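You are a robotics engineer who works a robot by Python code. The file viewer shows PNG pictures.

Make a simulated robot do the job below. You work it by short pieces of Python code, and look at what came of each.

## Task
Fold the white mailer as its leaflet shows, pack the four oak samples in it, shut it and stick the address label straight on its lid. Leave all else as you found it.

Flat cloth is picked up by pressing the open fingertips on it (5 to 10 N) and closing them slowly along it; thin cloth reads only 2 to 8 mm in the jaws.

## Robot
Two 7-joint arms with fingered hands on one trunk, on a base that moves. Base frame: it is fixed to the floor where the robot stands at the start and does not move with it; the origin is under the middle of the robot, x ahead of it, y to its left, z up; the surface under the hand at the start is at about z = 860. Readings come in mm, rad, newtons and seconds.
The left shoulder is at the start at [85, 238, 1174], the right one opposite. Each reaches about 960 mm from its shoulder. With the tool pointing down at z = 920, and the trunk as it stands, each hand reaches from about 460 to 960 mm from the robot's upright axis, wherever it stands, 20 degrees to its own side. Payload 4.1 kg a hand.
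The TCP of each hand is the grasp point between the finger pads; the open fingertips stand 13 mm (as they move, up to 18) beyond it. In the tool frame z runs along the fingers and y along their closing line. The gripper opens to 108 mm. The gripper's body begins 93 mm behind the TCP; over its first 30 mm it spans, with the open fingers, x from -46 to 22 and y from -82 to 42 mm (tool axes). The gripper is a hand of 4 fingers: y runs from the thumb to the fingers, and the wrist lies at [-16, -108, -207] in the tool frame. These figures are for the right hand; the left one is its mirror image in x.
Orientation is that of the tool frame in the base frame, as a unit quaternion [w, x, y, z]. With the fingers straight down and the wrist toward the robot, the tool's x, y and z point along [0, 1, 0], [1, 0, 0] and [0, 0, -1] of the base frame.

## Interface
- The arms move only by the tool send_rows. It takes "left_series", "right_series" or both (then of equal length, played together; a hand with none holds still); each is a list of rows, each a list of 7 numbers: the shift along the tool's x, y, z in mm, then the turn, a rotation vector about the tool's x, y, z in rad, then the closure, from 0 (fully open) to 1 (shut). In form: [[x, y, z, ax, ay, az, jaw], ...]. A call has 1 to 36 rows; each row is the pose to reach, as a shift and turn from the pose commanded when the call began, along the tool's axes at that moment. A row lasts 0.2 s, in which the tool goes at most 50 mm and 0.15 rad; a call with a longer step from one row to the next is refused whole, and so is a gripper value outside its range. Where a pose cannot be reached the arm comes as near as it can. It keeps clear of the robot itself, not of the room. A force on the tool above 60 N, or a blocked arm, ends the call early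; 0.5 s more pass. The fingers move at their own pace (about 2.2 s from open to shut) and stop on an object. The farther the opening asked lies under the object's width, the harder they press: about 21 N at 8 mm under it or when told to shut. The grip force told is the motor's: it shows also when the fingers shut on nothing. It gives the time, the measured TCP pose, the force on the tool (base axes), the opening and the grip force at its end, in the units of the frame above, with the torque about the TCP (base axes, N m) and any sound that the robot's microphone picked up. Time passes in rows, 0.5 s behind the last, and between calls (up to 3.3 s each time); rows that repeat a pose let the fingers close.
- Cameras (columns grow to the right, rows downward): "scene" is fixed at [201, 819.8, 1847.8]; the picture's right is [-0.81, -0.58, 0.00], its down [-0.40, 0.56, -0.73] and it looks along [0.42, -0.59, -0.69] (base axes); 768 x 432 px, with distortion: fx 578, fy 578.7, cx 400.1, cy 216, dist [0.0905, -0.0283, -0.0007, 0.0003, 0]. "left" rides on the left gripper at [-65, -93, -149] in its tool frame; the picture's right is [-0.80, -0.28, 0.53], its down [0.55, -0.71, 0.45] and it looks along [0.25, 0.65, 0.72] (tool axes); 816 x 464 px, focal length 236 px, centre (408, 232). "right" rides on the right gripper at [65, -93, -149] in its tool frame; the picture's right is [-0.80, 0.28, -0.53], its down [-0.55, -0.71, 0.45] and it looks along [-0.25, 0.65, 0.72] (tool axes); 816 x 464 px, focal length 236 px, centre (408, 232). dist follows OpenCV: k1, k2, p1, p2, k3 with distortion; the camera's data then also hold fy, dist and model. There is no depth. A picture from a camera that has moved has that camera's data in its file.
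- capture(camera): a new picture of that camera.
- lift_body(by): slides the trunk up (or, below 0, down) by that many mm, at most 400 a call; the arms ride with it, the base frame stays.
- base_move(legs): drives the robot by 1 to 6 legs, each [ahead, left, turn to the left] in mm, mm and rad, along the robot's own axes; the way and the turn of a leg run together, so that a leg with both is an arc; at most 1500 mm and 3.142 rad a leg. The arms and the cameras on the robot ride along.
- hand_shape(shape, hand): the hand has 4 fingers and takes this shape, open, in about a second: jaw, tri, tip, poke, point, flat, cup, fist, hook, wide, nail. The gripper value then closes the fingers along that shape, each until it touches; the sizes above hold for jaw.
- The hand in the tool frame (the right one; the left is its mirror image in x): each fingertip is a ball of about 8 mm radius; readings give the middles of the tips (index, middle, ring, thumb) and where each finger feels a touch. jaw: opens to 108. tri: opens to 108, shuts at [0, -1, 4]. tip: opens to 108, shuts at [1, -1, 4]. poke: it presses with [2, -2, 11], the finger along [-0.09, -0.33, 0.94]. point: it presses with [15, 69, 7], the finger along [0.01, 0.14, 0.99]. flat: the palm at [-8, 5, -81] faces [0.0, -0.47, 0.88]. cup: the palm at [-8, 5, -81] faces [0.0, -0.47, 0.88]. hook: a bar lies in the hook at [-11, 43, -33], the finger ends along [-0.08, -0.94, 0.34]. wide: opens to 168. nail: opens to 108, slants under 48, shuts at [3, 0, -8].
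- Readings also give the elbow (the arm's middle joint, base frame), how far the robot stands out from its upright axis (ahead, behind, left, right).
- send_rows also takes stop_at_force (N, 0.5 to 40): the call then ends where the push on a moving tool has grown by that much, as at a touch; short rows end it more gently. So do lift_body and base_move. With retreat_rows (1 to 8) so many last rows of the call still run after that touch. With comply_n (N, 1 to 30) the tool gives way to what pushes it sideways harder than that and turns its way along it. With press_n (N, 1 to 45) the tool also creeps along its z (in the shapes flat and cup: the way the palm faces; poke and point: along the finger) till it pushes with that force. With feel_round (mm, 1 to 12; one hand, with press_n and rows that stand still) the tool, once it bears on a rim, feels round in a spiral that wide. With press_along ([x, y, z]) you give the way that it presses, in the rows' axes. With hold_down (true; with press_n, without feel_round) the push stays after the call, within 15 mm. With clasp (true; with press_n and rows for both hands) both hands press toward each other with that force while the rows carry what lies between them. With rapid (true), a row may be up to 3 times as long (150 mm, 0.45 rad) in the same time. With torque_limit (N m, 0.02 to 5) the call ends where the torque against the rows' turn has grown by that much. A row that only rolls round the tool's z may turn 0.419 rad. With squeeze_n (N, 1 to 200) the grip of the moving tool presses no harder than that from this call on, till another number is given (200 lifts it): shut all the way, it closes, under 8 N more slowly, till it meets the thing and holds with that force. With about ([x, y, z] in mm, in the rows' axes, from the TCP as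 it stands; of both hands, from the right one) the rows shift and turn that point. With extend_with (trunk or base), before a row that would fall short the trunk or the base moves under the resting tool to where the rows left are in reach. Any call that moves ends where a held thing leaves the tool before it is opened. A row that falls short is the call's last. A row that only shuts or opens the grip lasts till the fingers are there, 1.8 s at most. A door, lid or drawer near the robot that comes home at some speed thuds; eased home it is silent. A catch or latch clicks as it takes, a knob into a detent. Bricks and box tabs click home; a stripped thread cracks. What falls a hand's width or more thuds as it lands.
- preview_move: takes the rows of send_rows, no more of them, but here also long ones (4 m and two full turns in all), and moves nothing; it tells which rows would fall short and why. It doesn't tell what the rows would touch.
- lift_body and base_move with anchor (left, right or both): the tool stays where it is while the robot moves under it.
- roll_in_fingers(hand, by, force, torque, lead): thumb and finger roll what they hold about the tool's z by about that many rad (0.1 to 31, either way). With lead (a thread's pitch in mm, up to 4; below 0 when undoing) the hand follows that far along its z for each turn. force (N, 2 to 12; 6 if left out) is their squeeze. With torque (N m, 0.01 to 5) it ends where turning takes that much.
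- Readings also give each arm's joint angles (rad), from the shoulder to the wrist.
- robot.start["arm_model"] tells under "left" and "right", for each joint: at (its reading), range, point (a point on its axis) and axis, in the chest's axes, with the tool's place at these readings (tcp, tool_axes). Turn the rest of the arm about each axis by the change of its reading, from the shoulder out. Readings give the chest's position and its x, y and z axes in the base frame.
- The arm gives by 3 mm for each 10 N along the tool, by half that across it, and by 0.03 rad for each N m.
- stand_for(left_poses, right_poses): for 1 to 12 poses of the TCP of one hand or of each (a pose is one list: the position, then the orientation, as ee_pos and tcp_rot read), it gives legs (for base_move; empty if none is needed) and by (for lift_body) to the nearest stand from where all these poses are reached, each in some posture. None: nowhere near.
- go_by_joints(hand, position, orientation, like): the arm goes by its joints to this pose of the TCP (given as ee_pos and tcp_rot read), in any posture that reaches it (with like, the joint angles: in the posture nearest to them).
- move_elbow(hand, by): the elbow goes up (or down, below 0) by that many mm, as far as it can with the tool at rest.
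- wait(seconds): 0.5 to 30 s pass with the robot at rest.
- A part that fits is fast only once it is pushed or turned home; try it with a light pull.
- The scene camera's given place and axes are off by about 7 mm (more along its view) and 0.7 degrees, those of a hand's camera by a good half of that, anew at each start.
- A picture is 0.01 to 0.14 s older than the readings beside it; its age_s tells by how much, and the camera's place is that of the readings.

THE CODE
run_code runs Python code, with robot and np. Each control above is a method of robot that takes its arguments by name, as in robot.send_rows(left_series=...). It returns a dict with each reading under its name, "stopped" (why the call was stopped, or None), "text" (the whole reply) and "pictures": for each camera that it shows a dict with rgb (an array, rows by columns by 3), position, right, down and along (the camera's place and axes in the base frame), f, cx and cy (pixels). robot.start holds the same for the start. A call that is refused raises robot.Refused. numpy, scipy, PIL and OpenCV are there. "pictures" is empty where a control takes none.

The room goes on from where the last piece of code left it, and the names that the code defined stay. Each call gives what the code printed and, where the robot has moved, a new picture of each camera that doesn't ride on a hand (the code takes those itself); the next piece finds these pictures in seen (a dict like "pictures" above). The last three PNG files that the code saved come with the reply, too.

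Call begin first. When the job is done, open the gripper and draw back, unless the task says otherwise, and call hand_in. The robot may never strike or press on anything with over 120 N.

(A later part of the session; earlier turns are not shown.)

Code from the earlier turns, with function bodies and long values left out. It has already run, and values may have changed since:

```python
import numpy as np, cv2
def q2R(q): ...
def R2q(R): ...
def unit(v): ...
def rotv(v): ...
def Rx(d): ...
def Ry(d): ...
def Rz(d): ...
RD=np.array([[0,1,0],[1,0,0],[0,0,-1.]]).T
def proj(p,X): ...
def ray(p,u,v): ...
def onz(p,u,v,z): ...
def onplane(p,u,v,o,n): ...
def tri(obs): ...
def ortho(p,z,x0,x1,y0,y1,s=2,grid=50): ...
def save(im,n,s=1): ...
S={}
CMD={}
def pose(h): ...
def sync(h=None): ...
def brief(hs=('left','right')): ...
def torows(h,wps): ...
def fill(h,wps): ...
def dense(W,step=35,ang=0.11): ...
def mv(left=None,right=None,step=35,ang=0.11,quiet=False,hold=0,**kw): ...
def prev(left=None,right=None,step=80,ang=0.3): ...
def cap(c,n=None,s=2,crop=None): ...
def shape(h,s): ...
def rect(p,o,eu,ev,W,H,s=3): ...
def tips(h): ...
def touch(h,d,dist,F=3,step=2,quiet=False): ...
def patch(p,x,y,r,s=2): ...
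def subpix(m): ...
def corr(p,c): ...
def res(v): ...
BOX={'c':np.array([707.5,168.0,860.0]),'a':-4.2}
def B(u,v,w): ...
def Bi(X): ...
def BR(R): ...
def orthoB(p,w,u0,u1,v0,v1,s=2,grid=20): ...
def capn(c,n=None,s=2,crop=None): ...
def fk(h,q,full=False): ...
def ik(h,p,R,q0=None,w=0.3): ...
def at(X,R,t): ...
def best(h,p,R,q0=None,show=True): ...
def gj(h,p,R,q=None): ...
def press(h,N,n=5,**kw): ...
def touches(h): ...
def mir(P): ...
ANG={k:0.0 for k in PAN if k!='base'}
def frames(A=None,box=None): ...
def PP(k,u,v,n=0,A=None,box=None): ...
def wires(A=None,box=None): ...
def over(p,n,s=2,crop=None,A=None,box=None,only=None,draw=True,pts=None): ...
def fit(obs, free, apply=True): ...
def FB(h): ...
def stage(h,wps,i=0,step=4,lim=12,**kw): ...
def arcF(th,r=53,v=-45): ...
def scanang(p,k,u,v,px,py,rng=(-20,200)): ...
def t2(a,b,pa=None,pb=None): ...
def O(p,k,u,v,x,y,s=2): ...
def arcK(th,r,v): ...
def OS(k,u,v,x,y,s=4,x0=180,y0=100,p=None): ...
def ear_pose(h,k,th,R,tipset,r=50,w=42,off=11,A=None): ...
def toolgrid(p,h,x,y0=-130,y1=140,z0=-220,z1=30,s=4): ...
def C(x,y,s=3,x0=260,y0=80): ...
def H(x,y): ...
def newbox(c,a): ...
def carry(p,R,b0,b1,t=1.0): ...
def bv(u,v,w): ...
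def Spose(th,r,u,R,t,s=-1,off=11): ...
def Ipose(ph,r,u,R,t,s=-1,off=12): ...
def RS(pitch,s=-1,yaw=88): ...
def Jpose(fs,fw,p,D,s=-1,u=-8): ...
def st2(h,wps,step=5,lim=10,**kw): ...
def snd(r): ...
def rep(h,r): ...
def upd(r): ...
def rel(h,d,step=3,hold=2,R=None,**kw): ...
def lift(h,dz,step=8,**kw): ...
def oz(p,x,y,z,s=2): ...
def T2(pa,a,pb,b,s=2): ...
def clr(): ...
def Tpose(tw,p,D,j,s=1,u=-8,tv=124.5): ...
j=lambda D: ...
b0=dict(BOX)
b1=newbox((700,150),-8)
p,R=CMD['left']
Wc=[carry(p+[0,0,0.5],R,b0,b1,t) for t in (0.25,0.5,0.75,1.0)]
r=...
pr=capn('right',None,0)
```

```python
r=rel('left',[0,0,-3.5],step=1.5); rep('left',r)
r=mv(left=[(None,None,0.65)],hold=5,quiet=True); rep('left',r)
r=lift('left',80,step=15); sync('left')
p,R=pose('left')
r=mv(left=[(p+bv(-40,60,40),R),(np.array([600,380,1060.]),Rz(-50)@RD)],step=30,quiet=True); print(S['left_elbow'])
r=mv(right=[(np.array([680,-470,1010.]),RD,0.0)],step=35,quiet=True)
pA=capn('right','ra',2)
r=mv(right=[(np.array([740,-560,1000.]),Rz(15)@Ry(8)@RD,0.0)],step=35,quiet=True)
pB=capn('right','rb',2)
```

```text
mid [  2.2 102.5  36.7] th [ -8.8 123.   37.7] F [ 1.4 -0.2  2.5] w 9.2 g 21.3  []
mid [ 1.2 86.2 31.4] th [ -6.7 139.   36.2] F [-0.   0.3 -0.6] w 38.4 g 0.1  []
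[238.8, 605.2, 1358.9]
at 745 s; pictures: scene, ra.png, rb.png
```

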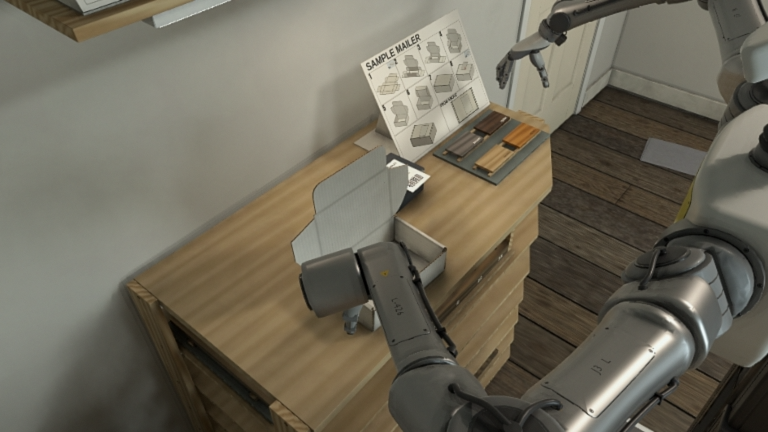

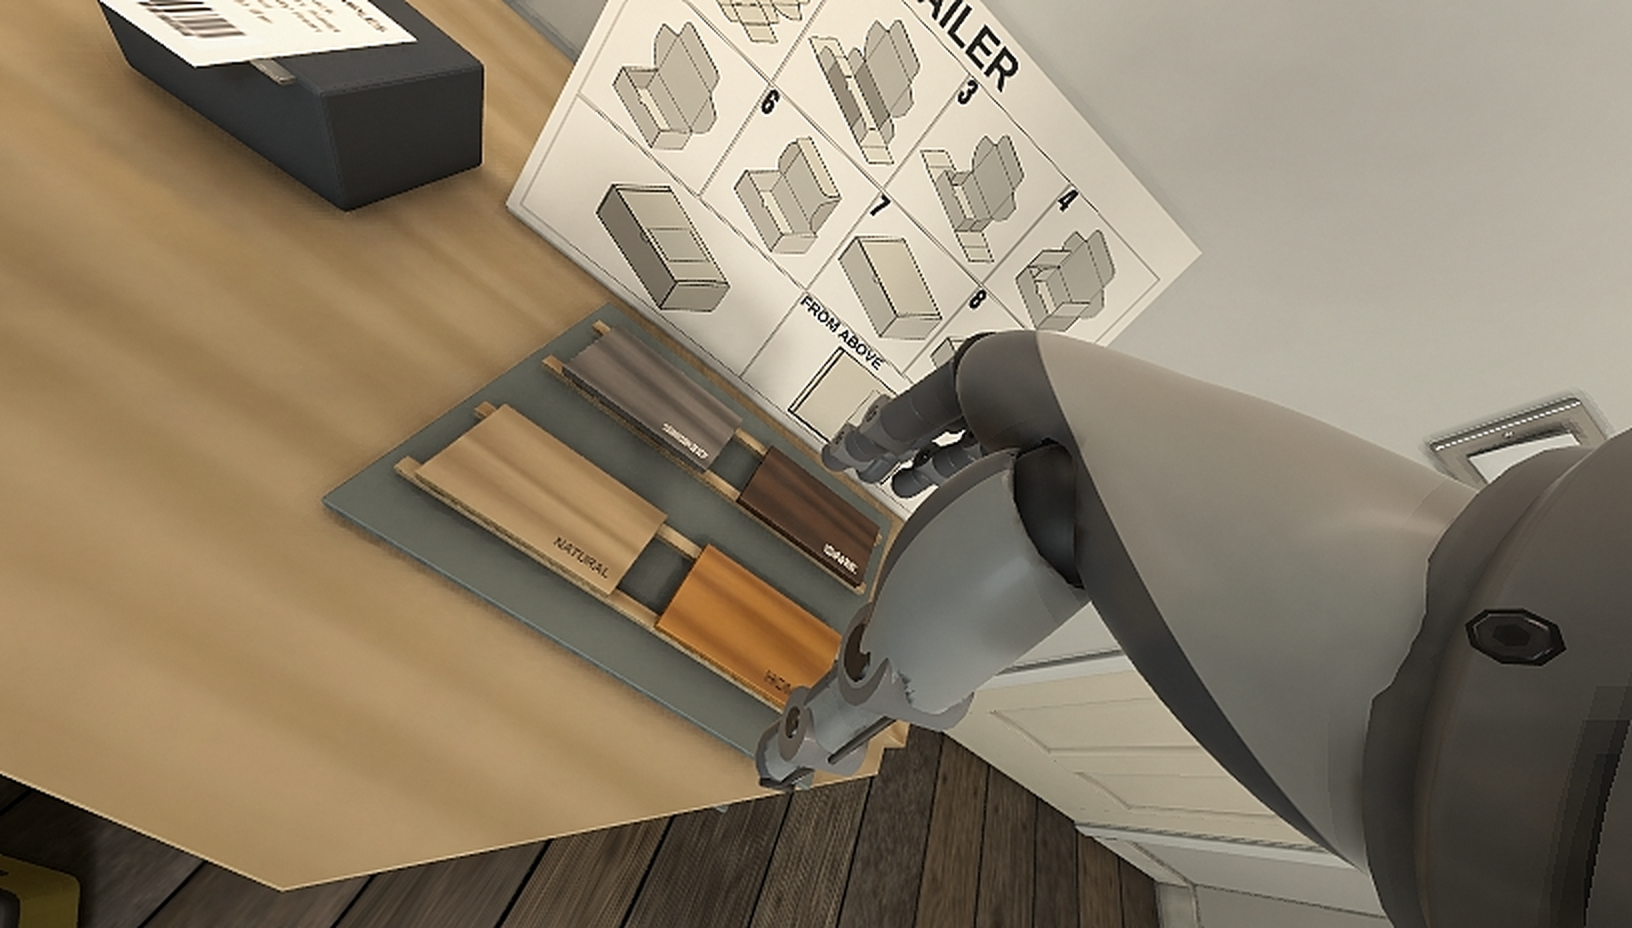

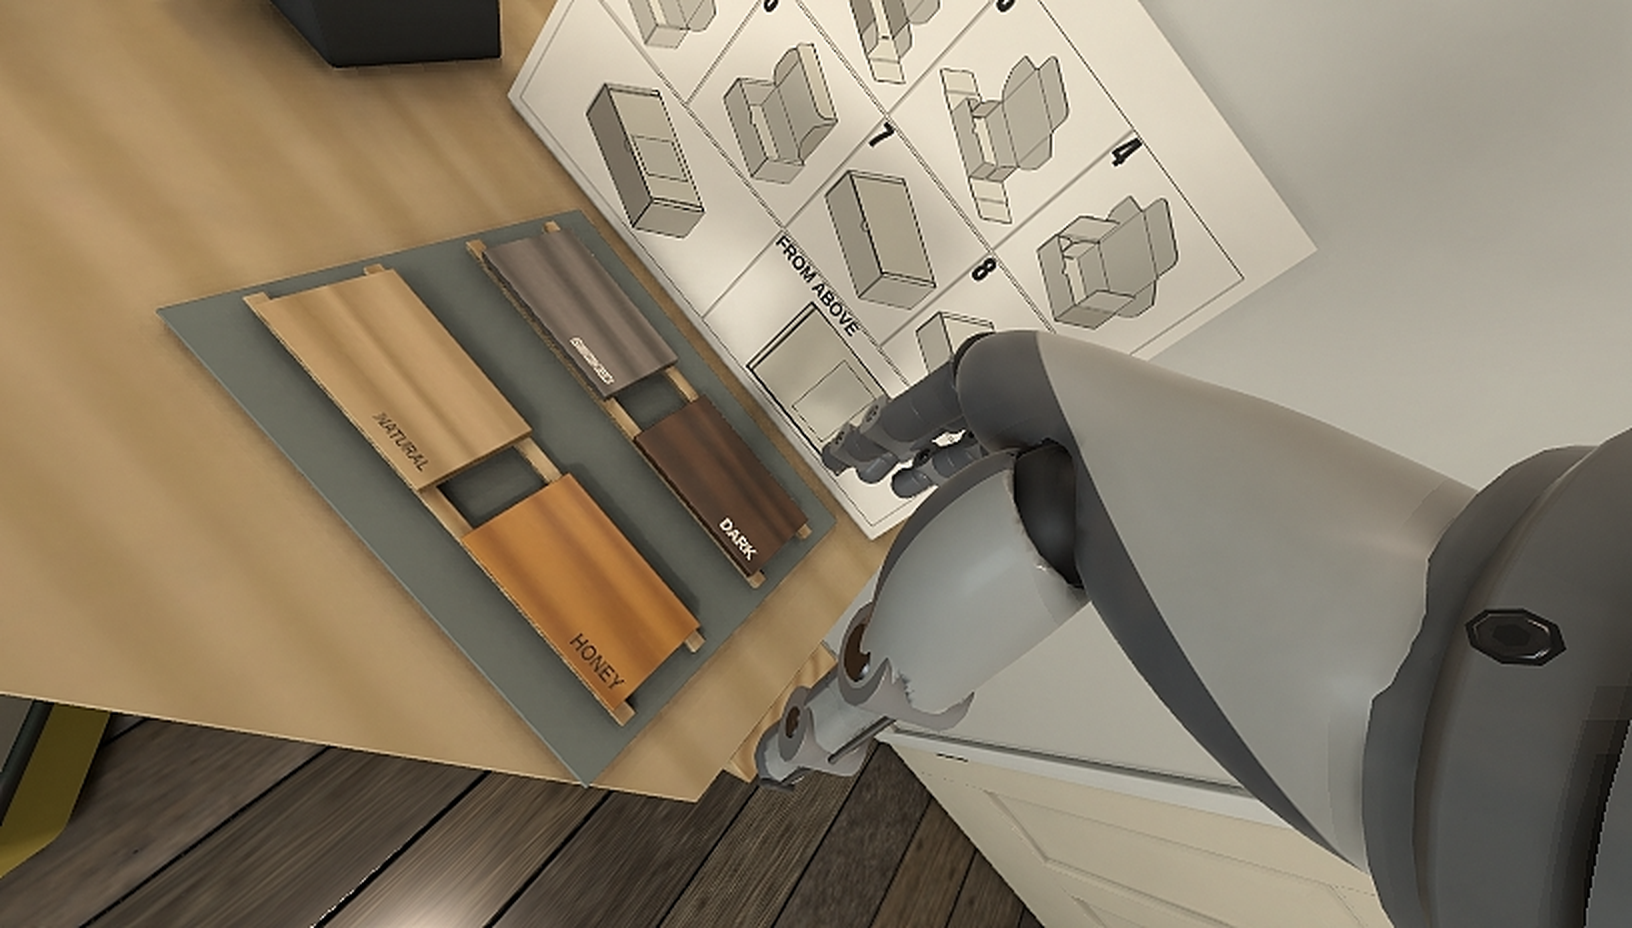

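```python
over(pA,'ra',5,crop=(180,140,460,380),draw=False); over(pB,'rb',4,crop=(100,90,430,380),draw=False)
for n,a,b in [('N BL',(504,402),(392,268)),('N BR',(667,515),(532,430)),('N FR',(614,587),(422,486)),('N FL',(415,469),(257,306)),
 ('S BL',(617,326),(564,228)),('S BR',(743,420),(677,361)),('S FR',(707,466),(606,396)),('S FL',(564,366),(483,250)),
 ('D BL',(772,447),(702,393)),('D BR',(882,517),(807,517)),('D FR',(862,581),(751,573)),('D FL',(738,496),(637,437)),
 ('H BL',(709,544),(568,474)),('H FL',(657,621),(463,538)),('tray FL',(323,498),(157,310)),('leaflet BL',(506,207),(508,95)),('leaflet TR',(1201,253),(1316,250))]:
    X,e=T2(pA,a,pB,b); print(n,np.round(X,1),e)
```

```text
N BL [ 739.2 -310.9  882.3] [0.3, 0.3]
N BR [ 731.3 -420.9  881.9] [0.1, 0.1]
N FR [ 677.5 -417.5  884.6] [0.5, 0.5]
N FL [ 684.1 -306.3  879. ] [0.4, 0.4]
S BL [ 833.4 -322.8  886. ] [0.2, 0.2]
S BR [ 829.3 -431.2  883.3] [0.7, 0.7]
S FR [ 775.8 -426.3  883.8] [0.9, 0.9]
S FL [ 783.3 -317.6  882.3] [0.3, 0.3]
D BL [ 823.  -459.2  886. ] [0.9, 0.9]
D BR [ 815.4 -563.1  894.5] [3.1, 3.1]
D FR [ 760.7 -561.6  890.1] [0.5, 0.5]
D FL [ 773.9 -455.5  877.2] [0.2, 0.2]
H BL [ 727.6 -451.8  884.7] [0.0, 0.0]
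H FL [ 673.9 -447.1  880.2] [0.3, 0.3]
tray FL [ 657.2 -285.6  867. ] [0.1, 0.1]
leaflet BL [ 888.5 -203.   865.7] [1.1, 1.1]
leaflet TR [1002.7 -629.7 1125.8] [0.3, 0.3]
at 745 s; pictures: ra.png, rb.png
```

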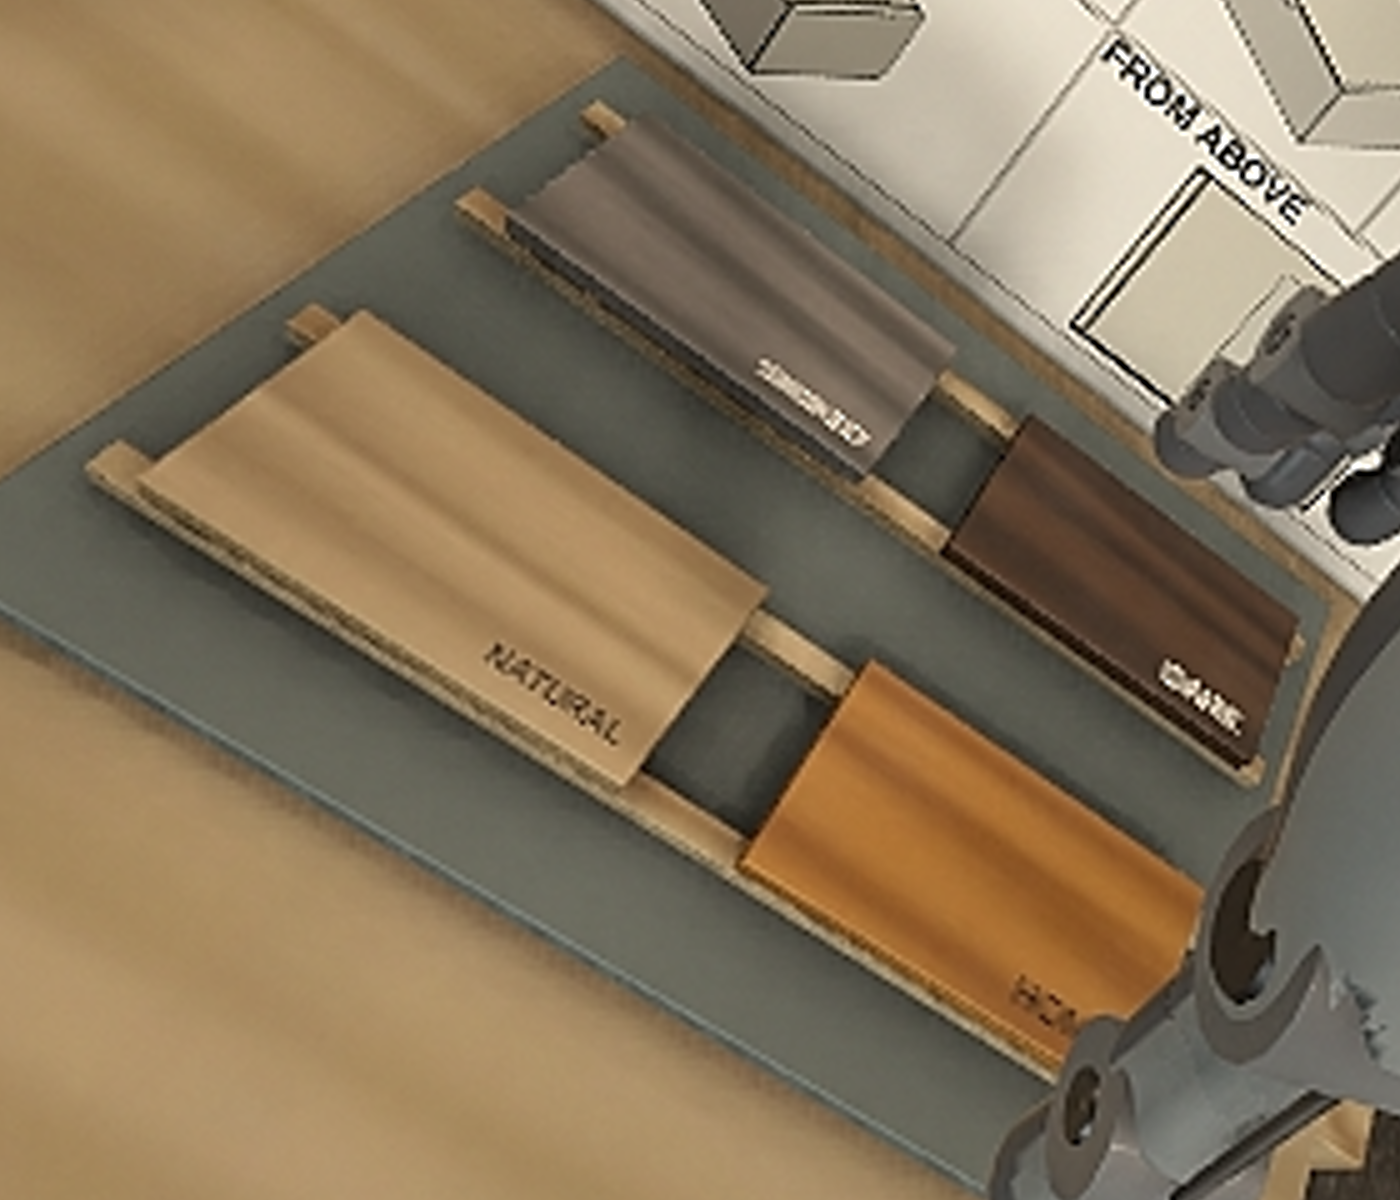

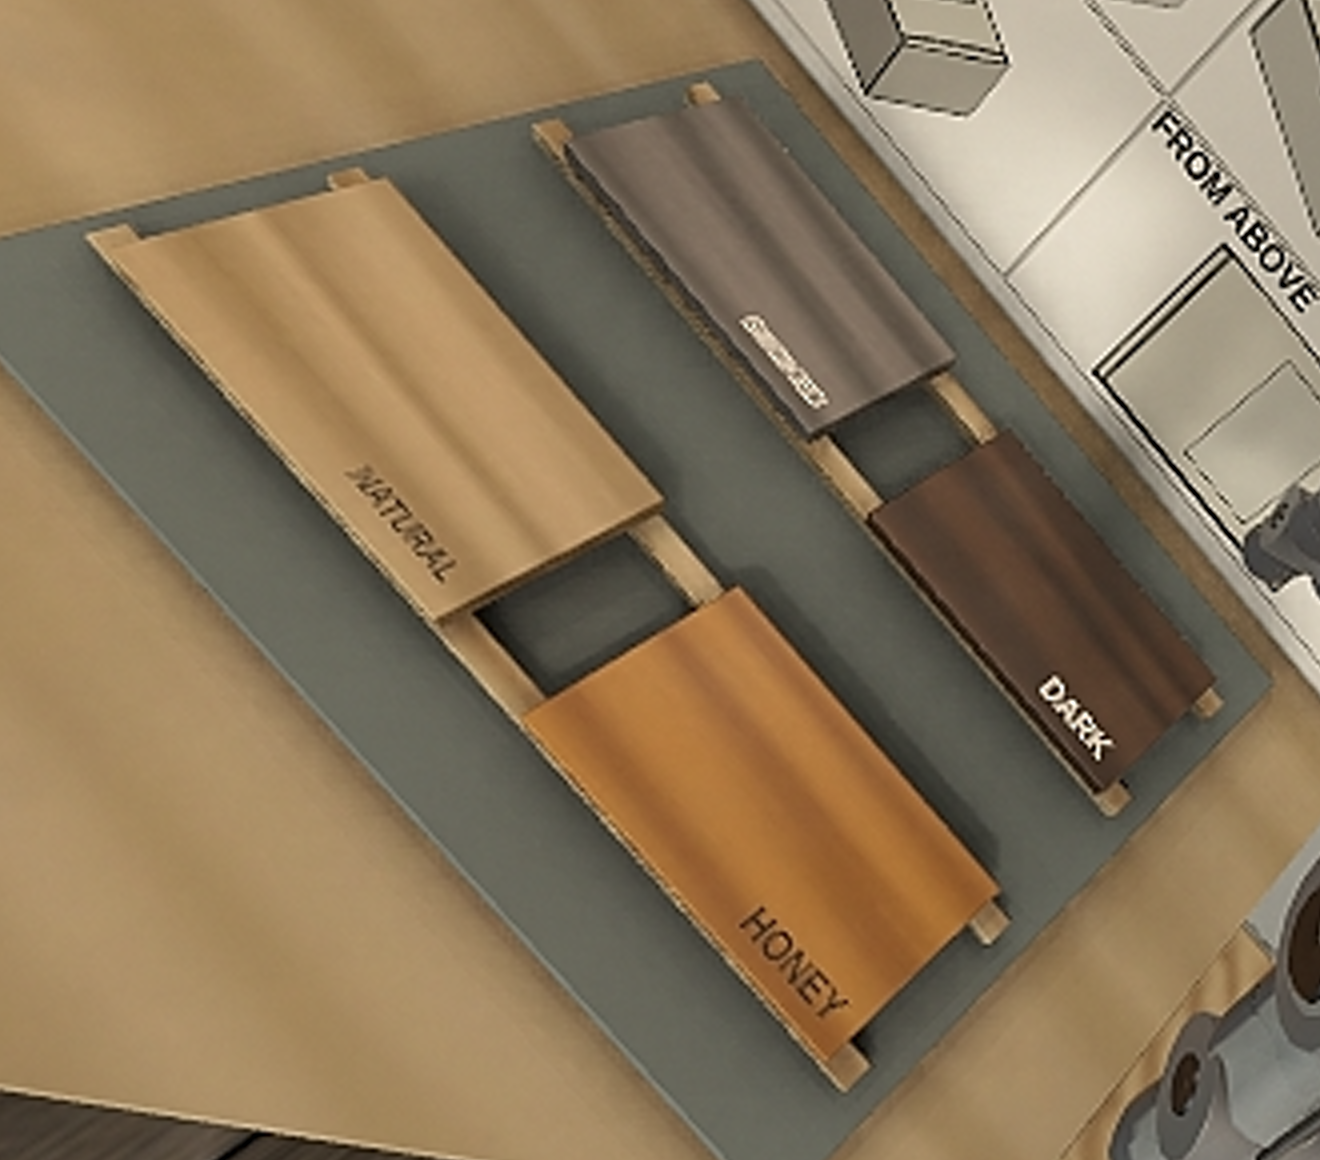

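```python
def cz(p,x,y,z,s,c): return onz(p,c[0]+(x+.5)/s-.5,c[1]+(y+.5)/s-.5,z)
SC={'N':[(389,179),(663,499),(441,613),(112,246)],'H':[(737,586),(1001,889),(830,1060),(524,717)],'S':[(728,96),(956,361),(811,432),(567,141)],'D':[(1007,428),(1215,675),(1104,786),(874,512)]}
SA={'N':[(364,309),(767,590),(626,783),(139,483)],'S':[(641,115),(957,351),(866,473),(508,212)],'D':[(1029,413),(1304,619),(1250,757),(948,543)]}
SAM={}
for k,c in SC.items():
    X=np.array([cz(pB,x,y,882.5,4,(100,90)) for x,y in c]); d=(X[0]-X[1])+(X[3]-X[2]); e=(X[0]-X[3])+(X[1]-X[2])
    SAM[k]=(X.mean(0),np.degrees(np.arctan2(d[1],d[0]))-90)
    print(k,np.round(X.mean(0),1),'len',np.linalg.norm(d)/2,'wid',np.linalg.norm(e)/2,'yaw',round(SAM[k][1],1))
    if k in SA:
        print('   A',np.round(np.mean([cz(pA,x,y,882.5,5,(180,140)) for x,y in SA[k]],0),1), [np.round(tri([(pA,180+(a[0]+.5)/5-.5,140+(a[1]+.5)/5-.5),(pB,100+(b[0]+.5)/4-.5,90+(b[1]+.5)/4-.5)])[0][2],1) for a,b in zip(SA[k],c)])
X=cz(pA,508,212,882.5,5,(180,140))
for t in (4,6,8,10): print(t,(proj(pA,X-[0,0,t])[0]-[180,140]+.5)*5-.5)
over(pA,'ra',12,crop=(262,165,322,215),draw=False)
```

```text
N [ 707.7 -364.3  882.5] len 109.02869292395982 wid 54.976267720856605 yaw -4.1
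   A [ 706.6 -364.6  882.5] [np.float64(881.4), np.float64(882.3), np.float64(881.7), np.float64(881.4)]
H [ 697.1 -504.   882.5] len 109.78476612227978 wid 55.892943405648985 yaw -3.9
S [ 806.  -373.8  882.5] len 109.91938859385263 wid 53.48106000796711 yaw -3.6
   A [ 806.4 -373.7  882.5] [np.float64(885.1), np.float64(882.0), np.float64(883.3), np.float64(880.7)]
D [ 795.4 -511.4  882.5] len 108.13325758554849 wid 55.30667364548614 yaw -4.0
   A [ 795.1 -512.5  882.5] [np.float64(882.6), np.float64(890.9), np.float64(884.5), np.float64(879.7)]
4 [505.6714327  221.47189534]
6 [504.50596972 226.12282064]
8 [503.35151394 230.72982031]
10 [502.20791017 235.2935137 ]
at 745 s; pictures: ra.png
```

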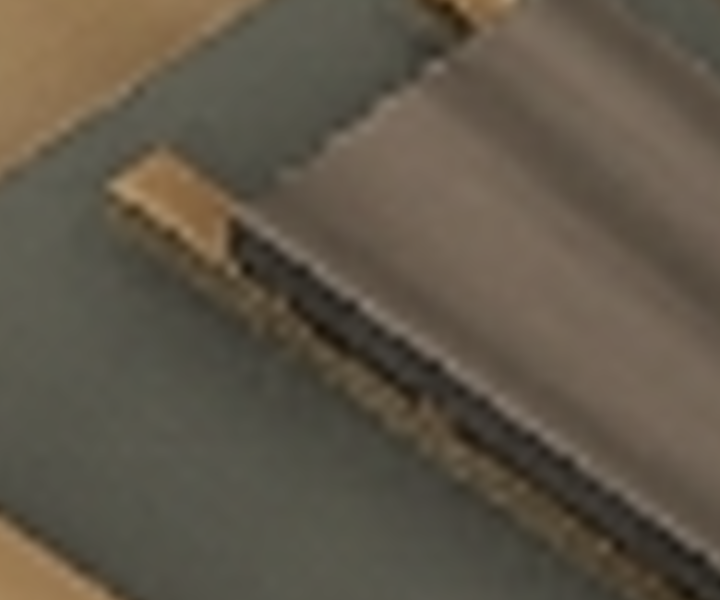

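```python
def pickS(k,z=882.8):
    c,yaw=SAM[k]; R=Rz(-4)@RD; P=np.array([c[0],c[1],z])+Rz(-4)@np.array([0,3,0])
    r=mv(right=[(P+[-10,0,90],R,0.3),(P+[0,0,25],R,0.3)],step=35,quiet=True,hold=1)
    r=mv(right=[(P,R,0.3)],step=6,quiet=True,hold=2,stop_at_force=4); print('down',np.round(pose('right')[0]-P,1),r['stopped'],np.round(tips('right')[:,2],1))
    if r['stopped']: return False
    r=mv(right=[(None,None,0.5),(None,None,0.75)],hold=3,quiet=True,squeeze_n=12); print('grip',S['right_width'],S['right_grip_force'],S['right_force'],S.get('right_touch'),np.round(tips('right')[:,2],1))
    r=lift('right',8,step=3); print('lift',S['right_width'],S['right_force'],r['stopped'])
    r=lift('right',32,step=8); print('lift',S['right_width'],S['right_force'],r['stopped'])
    return S['right_width']>45
ok=pickS('N'); pr=capn('right','r',2)
```

```text
down [ 0.2 -0.3  0.1] None [878.1 879.  882.8 880. ]
grip 50.2 11.4 [0.7, -0.2, -0.4] [[7.3, 27.3, 5.0], [-9.8, 26.9, 3.8], [-27.3, 26.9, -0.2], [-3.0, -29.8, 3.1]] [878.6 879.  883.4 879.7]
lift 49.8 [-0.3, 0.2, -0.7] None
lift 50.1 [-0.4, 1.1, 0.2] None
at 753 s; pictures: scene, r.png
```

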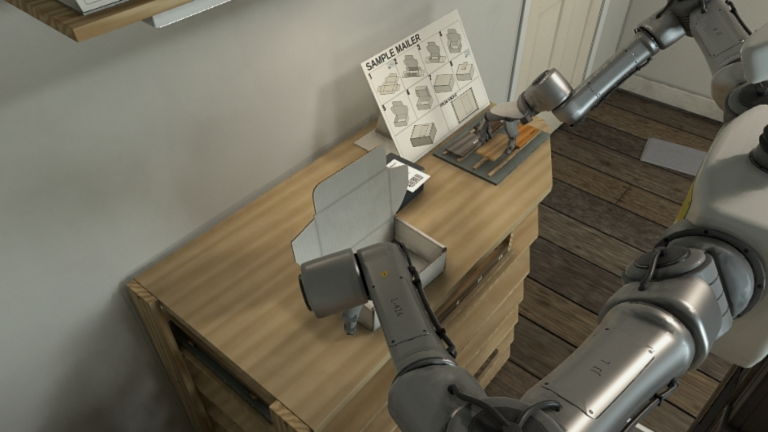

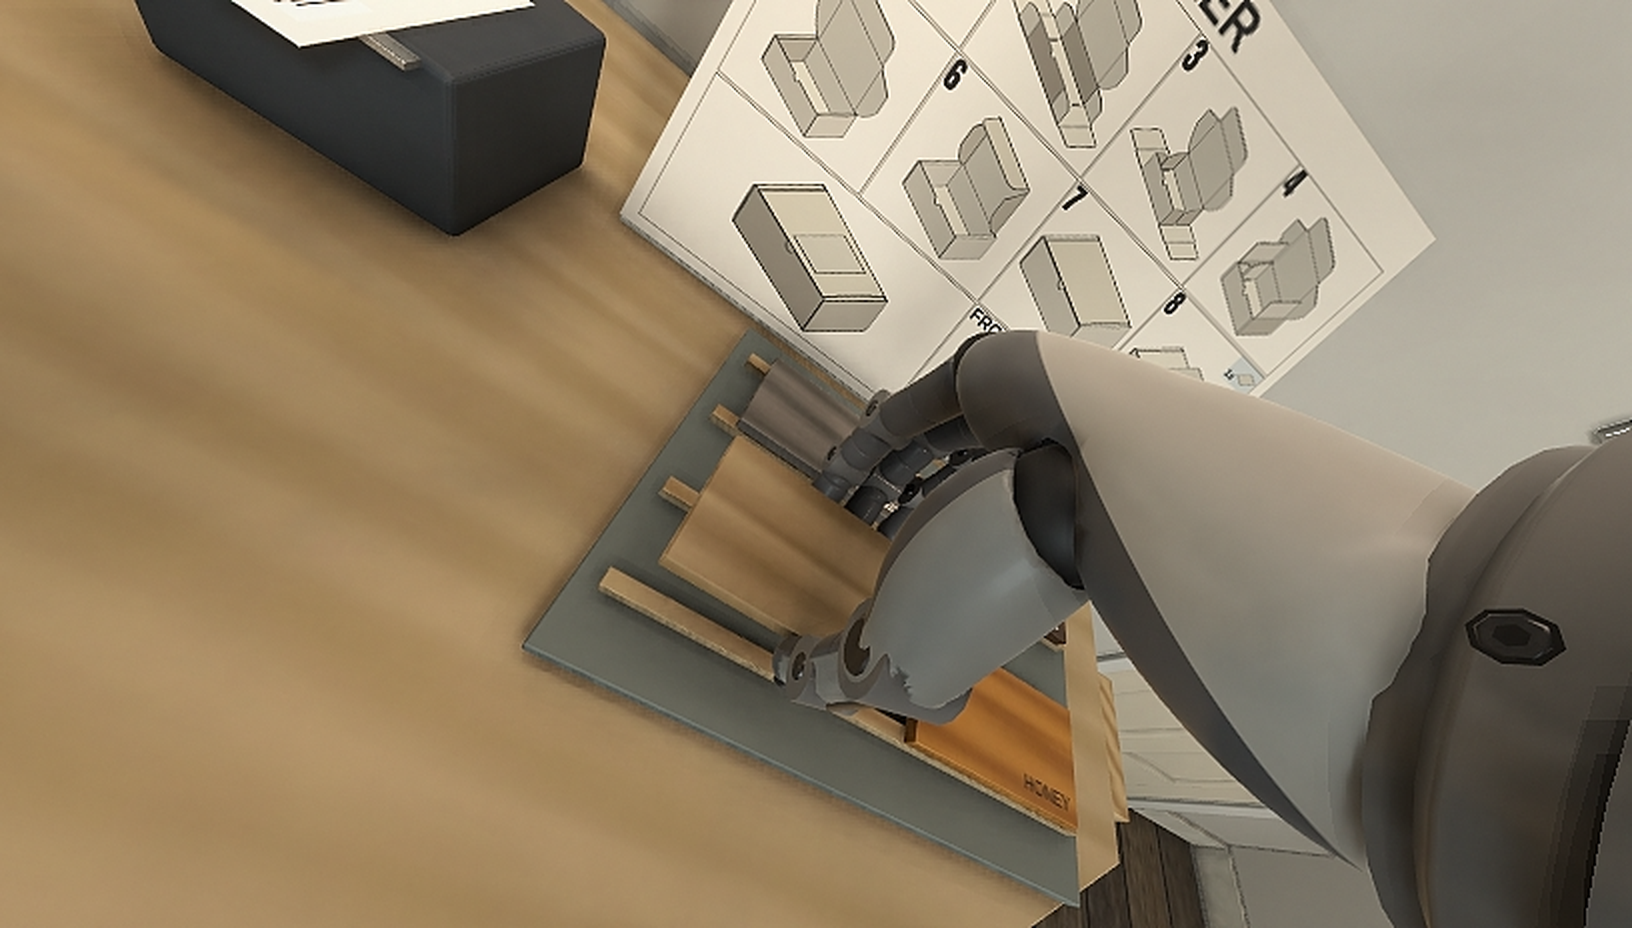

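```python
def toBox():
    p,R=CMD['right']
    r=mv(right=[(np.array([min(p[0],720),p[1],1000.]),R),(np.array([660,-200,1010.]),Rz(-5)@RD),(B(-25,-60,140),BR(RD)),(B(-4,3,115),BR(RD))],step=28,quiet=True,hold=1)
    print('over box',S['right_width'],r['stopped'])
    return r['stopped'] is None and S['right_width']>45
ok=toBox()
pr=capn('right',None,0); over(pr,'r',2)
```

```text
over box 49.8 None
at 759 s; pictures: scene, r.png
```

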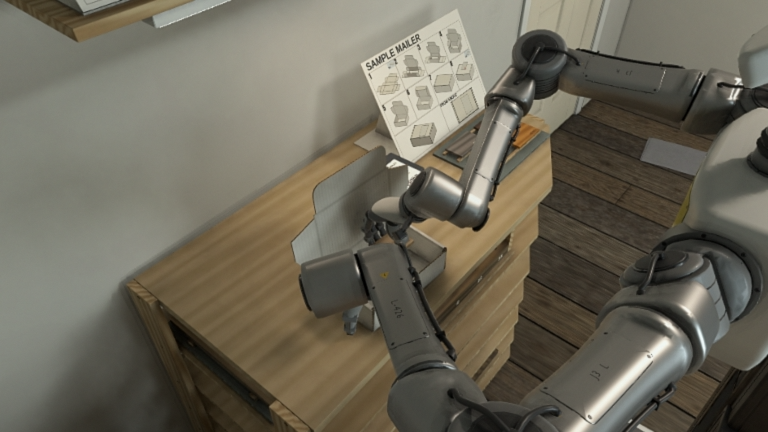

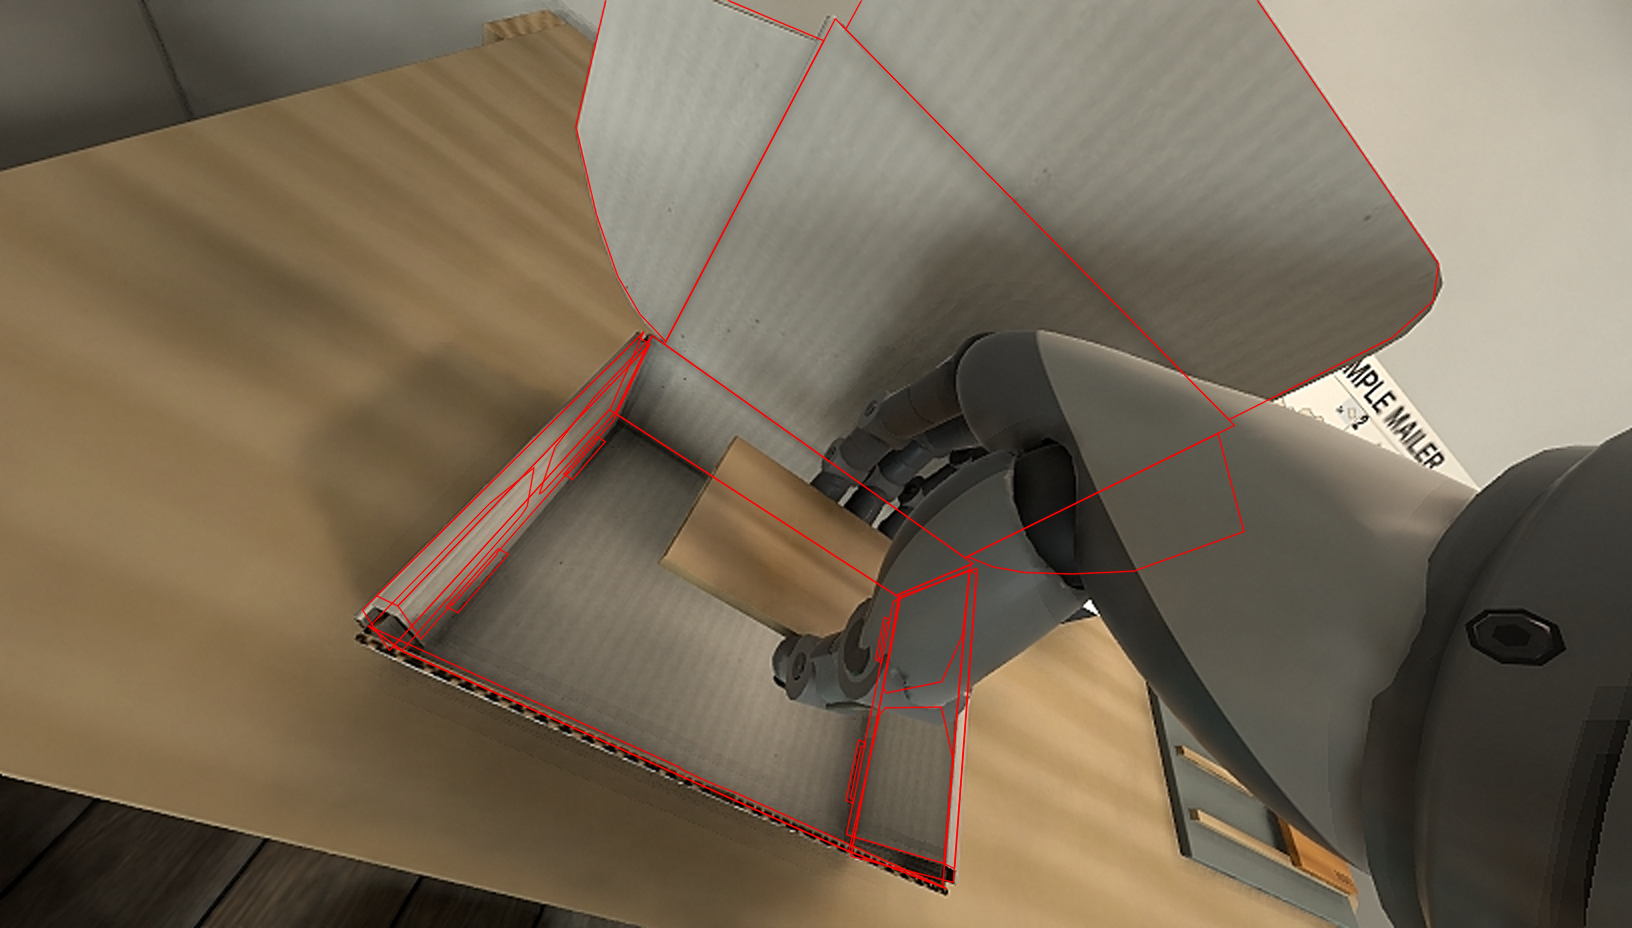

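```python
def placeS(n):
    w=max(15.2,2.7+8*n+8.8)
    r=mv(right=[(B(-2,3,w+14),BR(RD))],step=15,quiet=True,hold=1)
    r=mv(right=[(B(-2,3,w-2),BR(RD))],step=2,quiet=True,stop_at_force=1.8); print('placed at',np.round(Bi(pose('right')[0]),1),'want',w,r['stopped'],S['right_force'])
    r=mv(right=[(None,None,0.38)],hold=3,quiet=True); print('open',S['right_width'],S['right_force'])
    r=lift('right',12,step=6); sync('right')
    r=mv(right=[(B(-6,3,115),BR(RD))],step=25,quiet=True)
def toTray(k):
    c,yaw=SAM[k]
    r=mv(right=[(B(-25,-60,140),BR(RD),0.3),(np.array([660,-200,1010.]),Rz(-5)@RD),(np.array([min(c[0],720),c[1],1000.]),Rz(-4)@RD)],step=40,quiet=True)
placeS(0)
pr=capn('right','r0',2)
toTray('S'); ok=pickS('S'); pr=capn('right','r',2)
```

```text
placed at [-4.   1.6 16.3] want 15.2 stopped in row 8 (right hand): the force on the tool changed by as much as was asked; the commanded pose now lies on the row's line, as far along as the tool got [-0.2, 0.5, 1.7]
open 67.0 [0.3, 0.4, 1.0]
down [ 0.5  0.7 -1.2] stopped in row 7 (right hand): the force on the tool changed by as much as was asked; the commanded pose now lies on the row's line, as far along as the tool got [877.8 877.5 882.2 878.3]
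at 775 s; pictures: scene, r0.png, r.png
```

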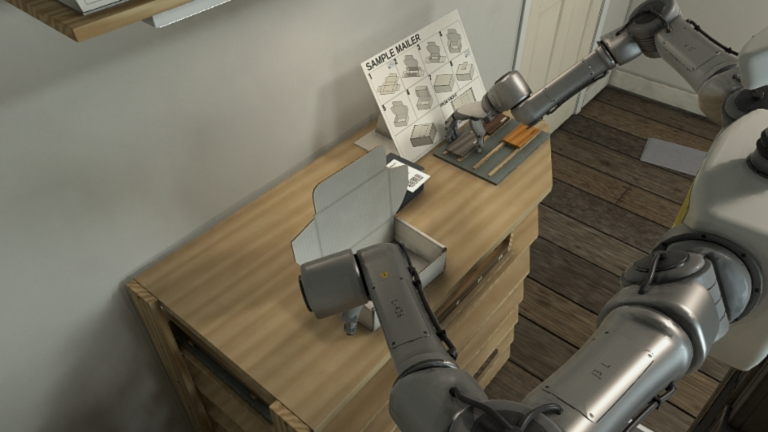

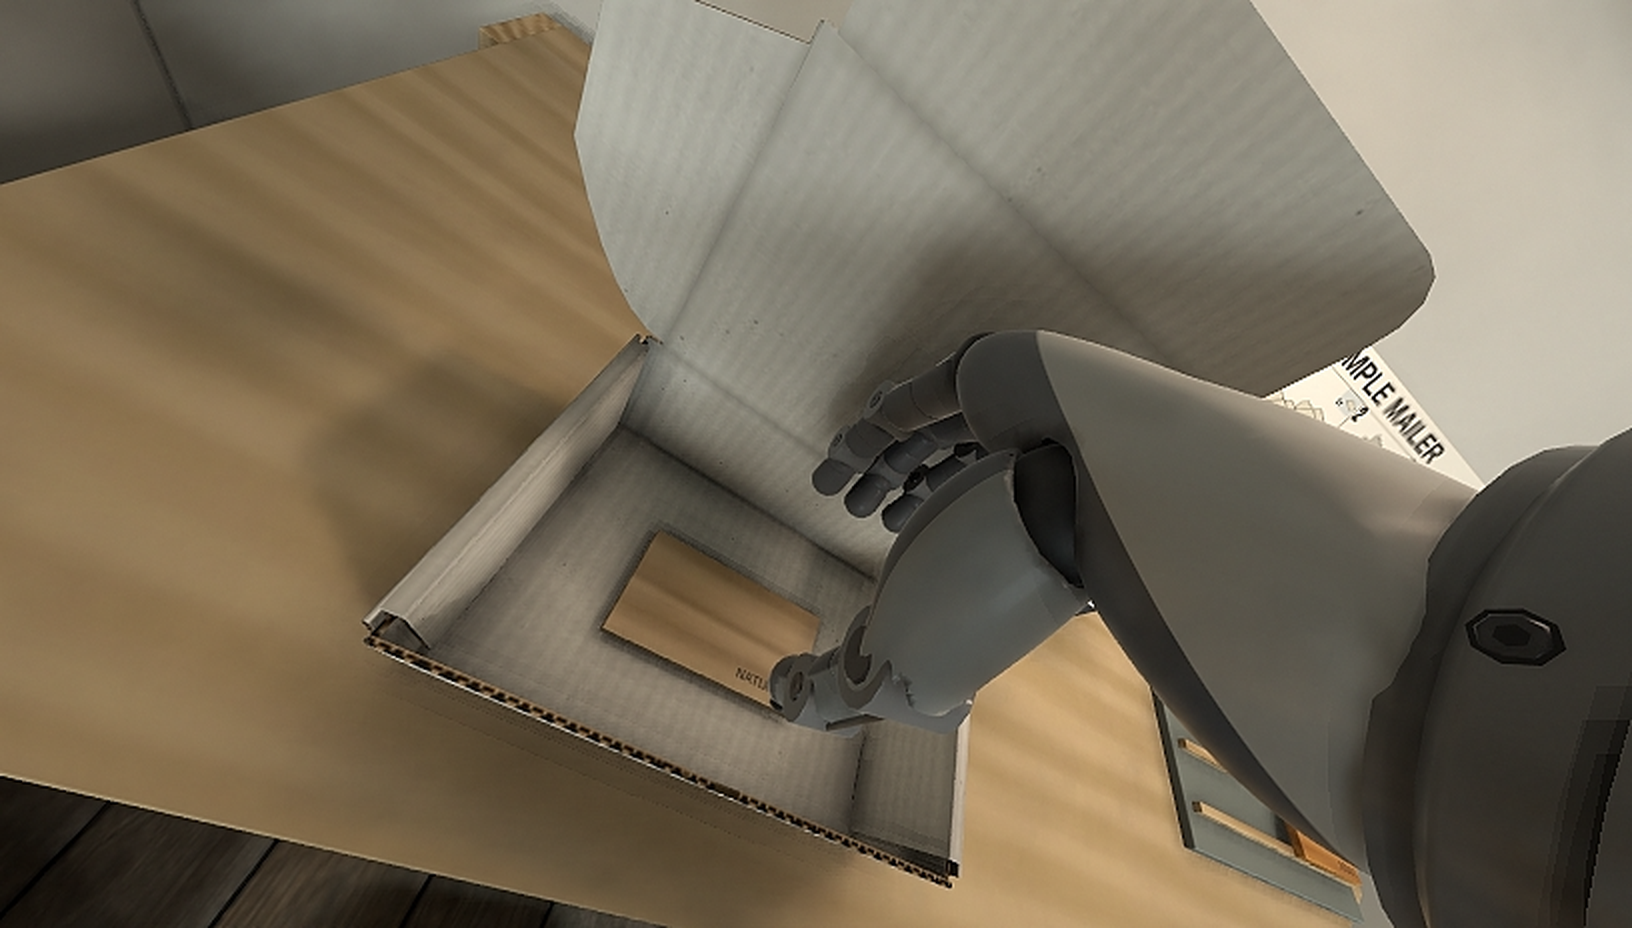

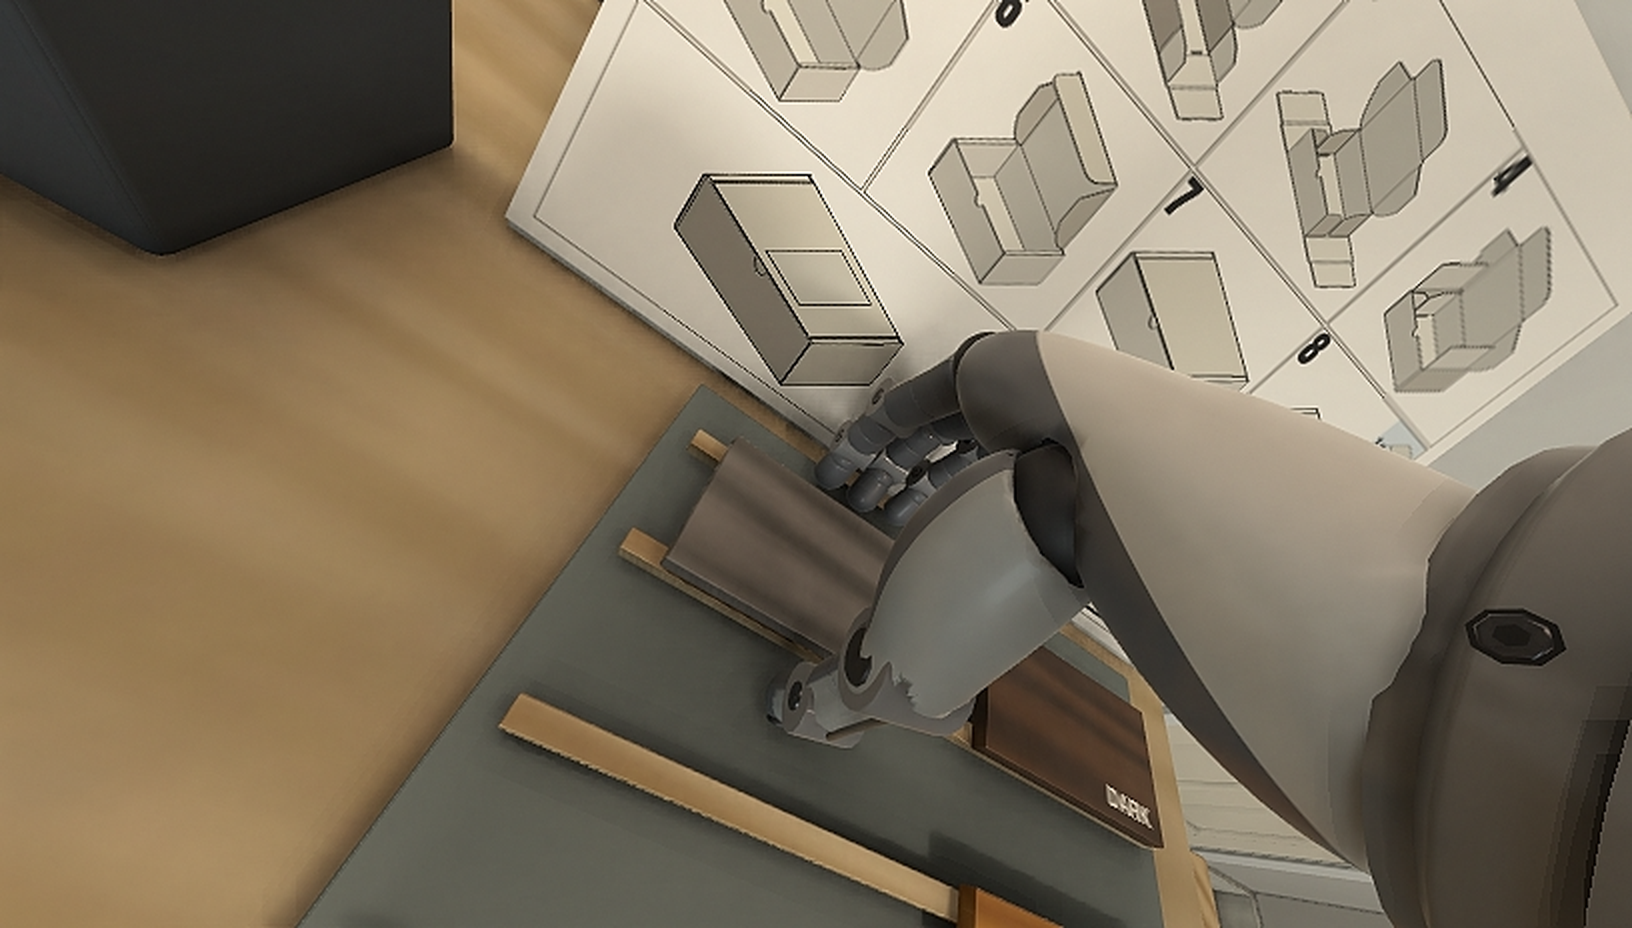

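```python
print(S['right_force'],S.get('right_touch'),'right_touch' in S['text'])
def gripS():
    r=mv(right=[(None,None,0.5),(None,None,0.75)],hold=3,quiet=True,squeeze_n=12); print('grip',S['right_width'],S['right_grip_force'],S['right_force'],np.round(tips('right')[:,2],1))
    r=lift('right',8,step=3); print('lift',S['right_width'],S['right_force'],r['stopped'])
    r=lift('right',32,step=8); print('lift',S['right_width'],S['right_force'],r['stopped'])
    return S['right_width']>45 and not r['stopped']
def pickS(k,z=883.0):
    c,yaw=SAM[k]; R=Rz(-4)@RD; P=np.array([c[0],c[1],z])+Rz(-4)@np.array([0,3,0])
    r=mv(right=[(P+[-10,0,90],R,0.3),(P+[0,0,22],R,0.3)],step=35,quiet=True,hold=2)
    r=mv(right=[(P+[0,0,5],R,0.3)],step=5,quiet=True,hold=1,stop_at_force=4)
    if r['stopped']: print('early stop',pose('right')[0]-P); return False
    r=mv(right=[(P,R,0.3)],step=2,quiet=True,hold=2); print('down',np.round(pose('right')[0]-P,1),S['right_force'],np.round(tips('right')[:,2],1))
    return gripS()
r=rel('right',[0,0,1.5],step=1); print(pose('right')[0],S['right_force'])
ok=gripS()
if ok:
    pr=capn('right','r0',2)
    if toBox(): placeS(1)
pr=capn('right','r',2)
```

```text
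[-0.9, 0.0, 1.7] [None, [-13.3, 43.5, 12.6], None, None] True
[ 806.9 -371.2  883.2] [-0.5, -0.1, -0.2]
grip 51.4 11.9 [-0.4, -0.7, -0.6] [879.6 879.9 883.6 879.8]
lift 51.2 [-0.2, -0.8, 0.1] None
lift 51.2 [0.4, -0.1, -0.4] None
over box 50.5 None
placed at [-2.3  3.  18.6] want 19.5 stopped in row 8 (right hand): the force on the tool changed by as much as was asked; the commanded pose now lies on the row's line, as far along as the tool got [-0.2, -0.2, 0.6]
open 66.6 [-0.1, 0.1, -0.3]
at 796 s; pictures: scene, r0.png, r.png
```

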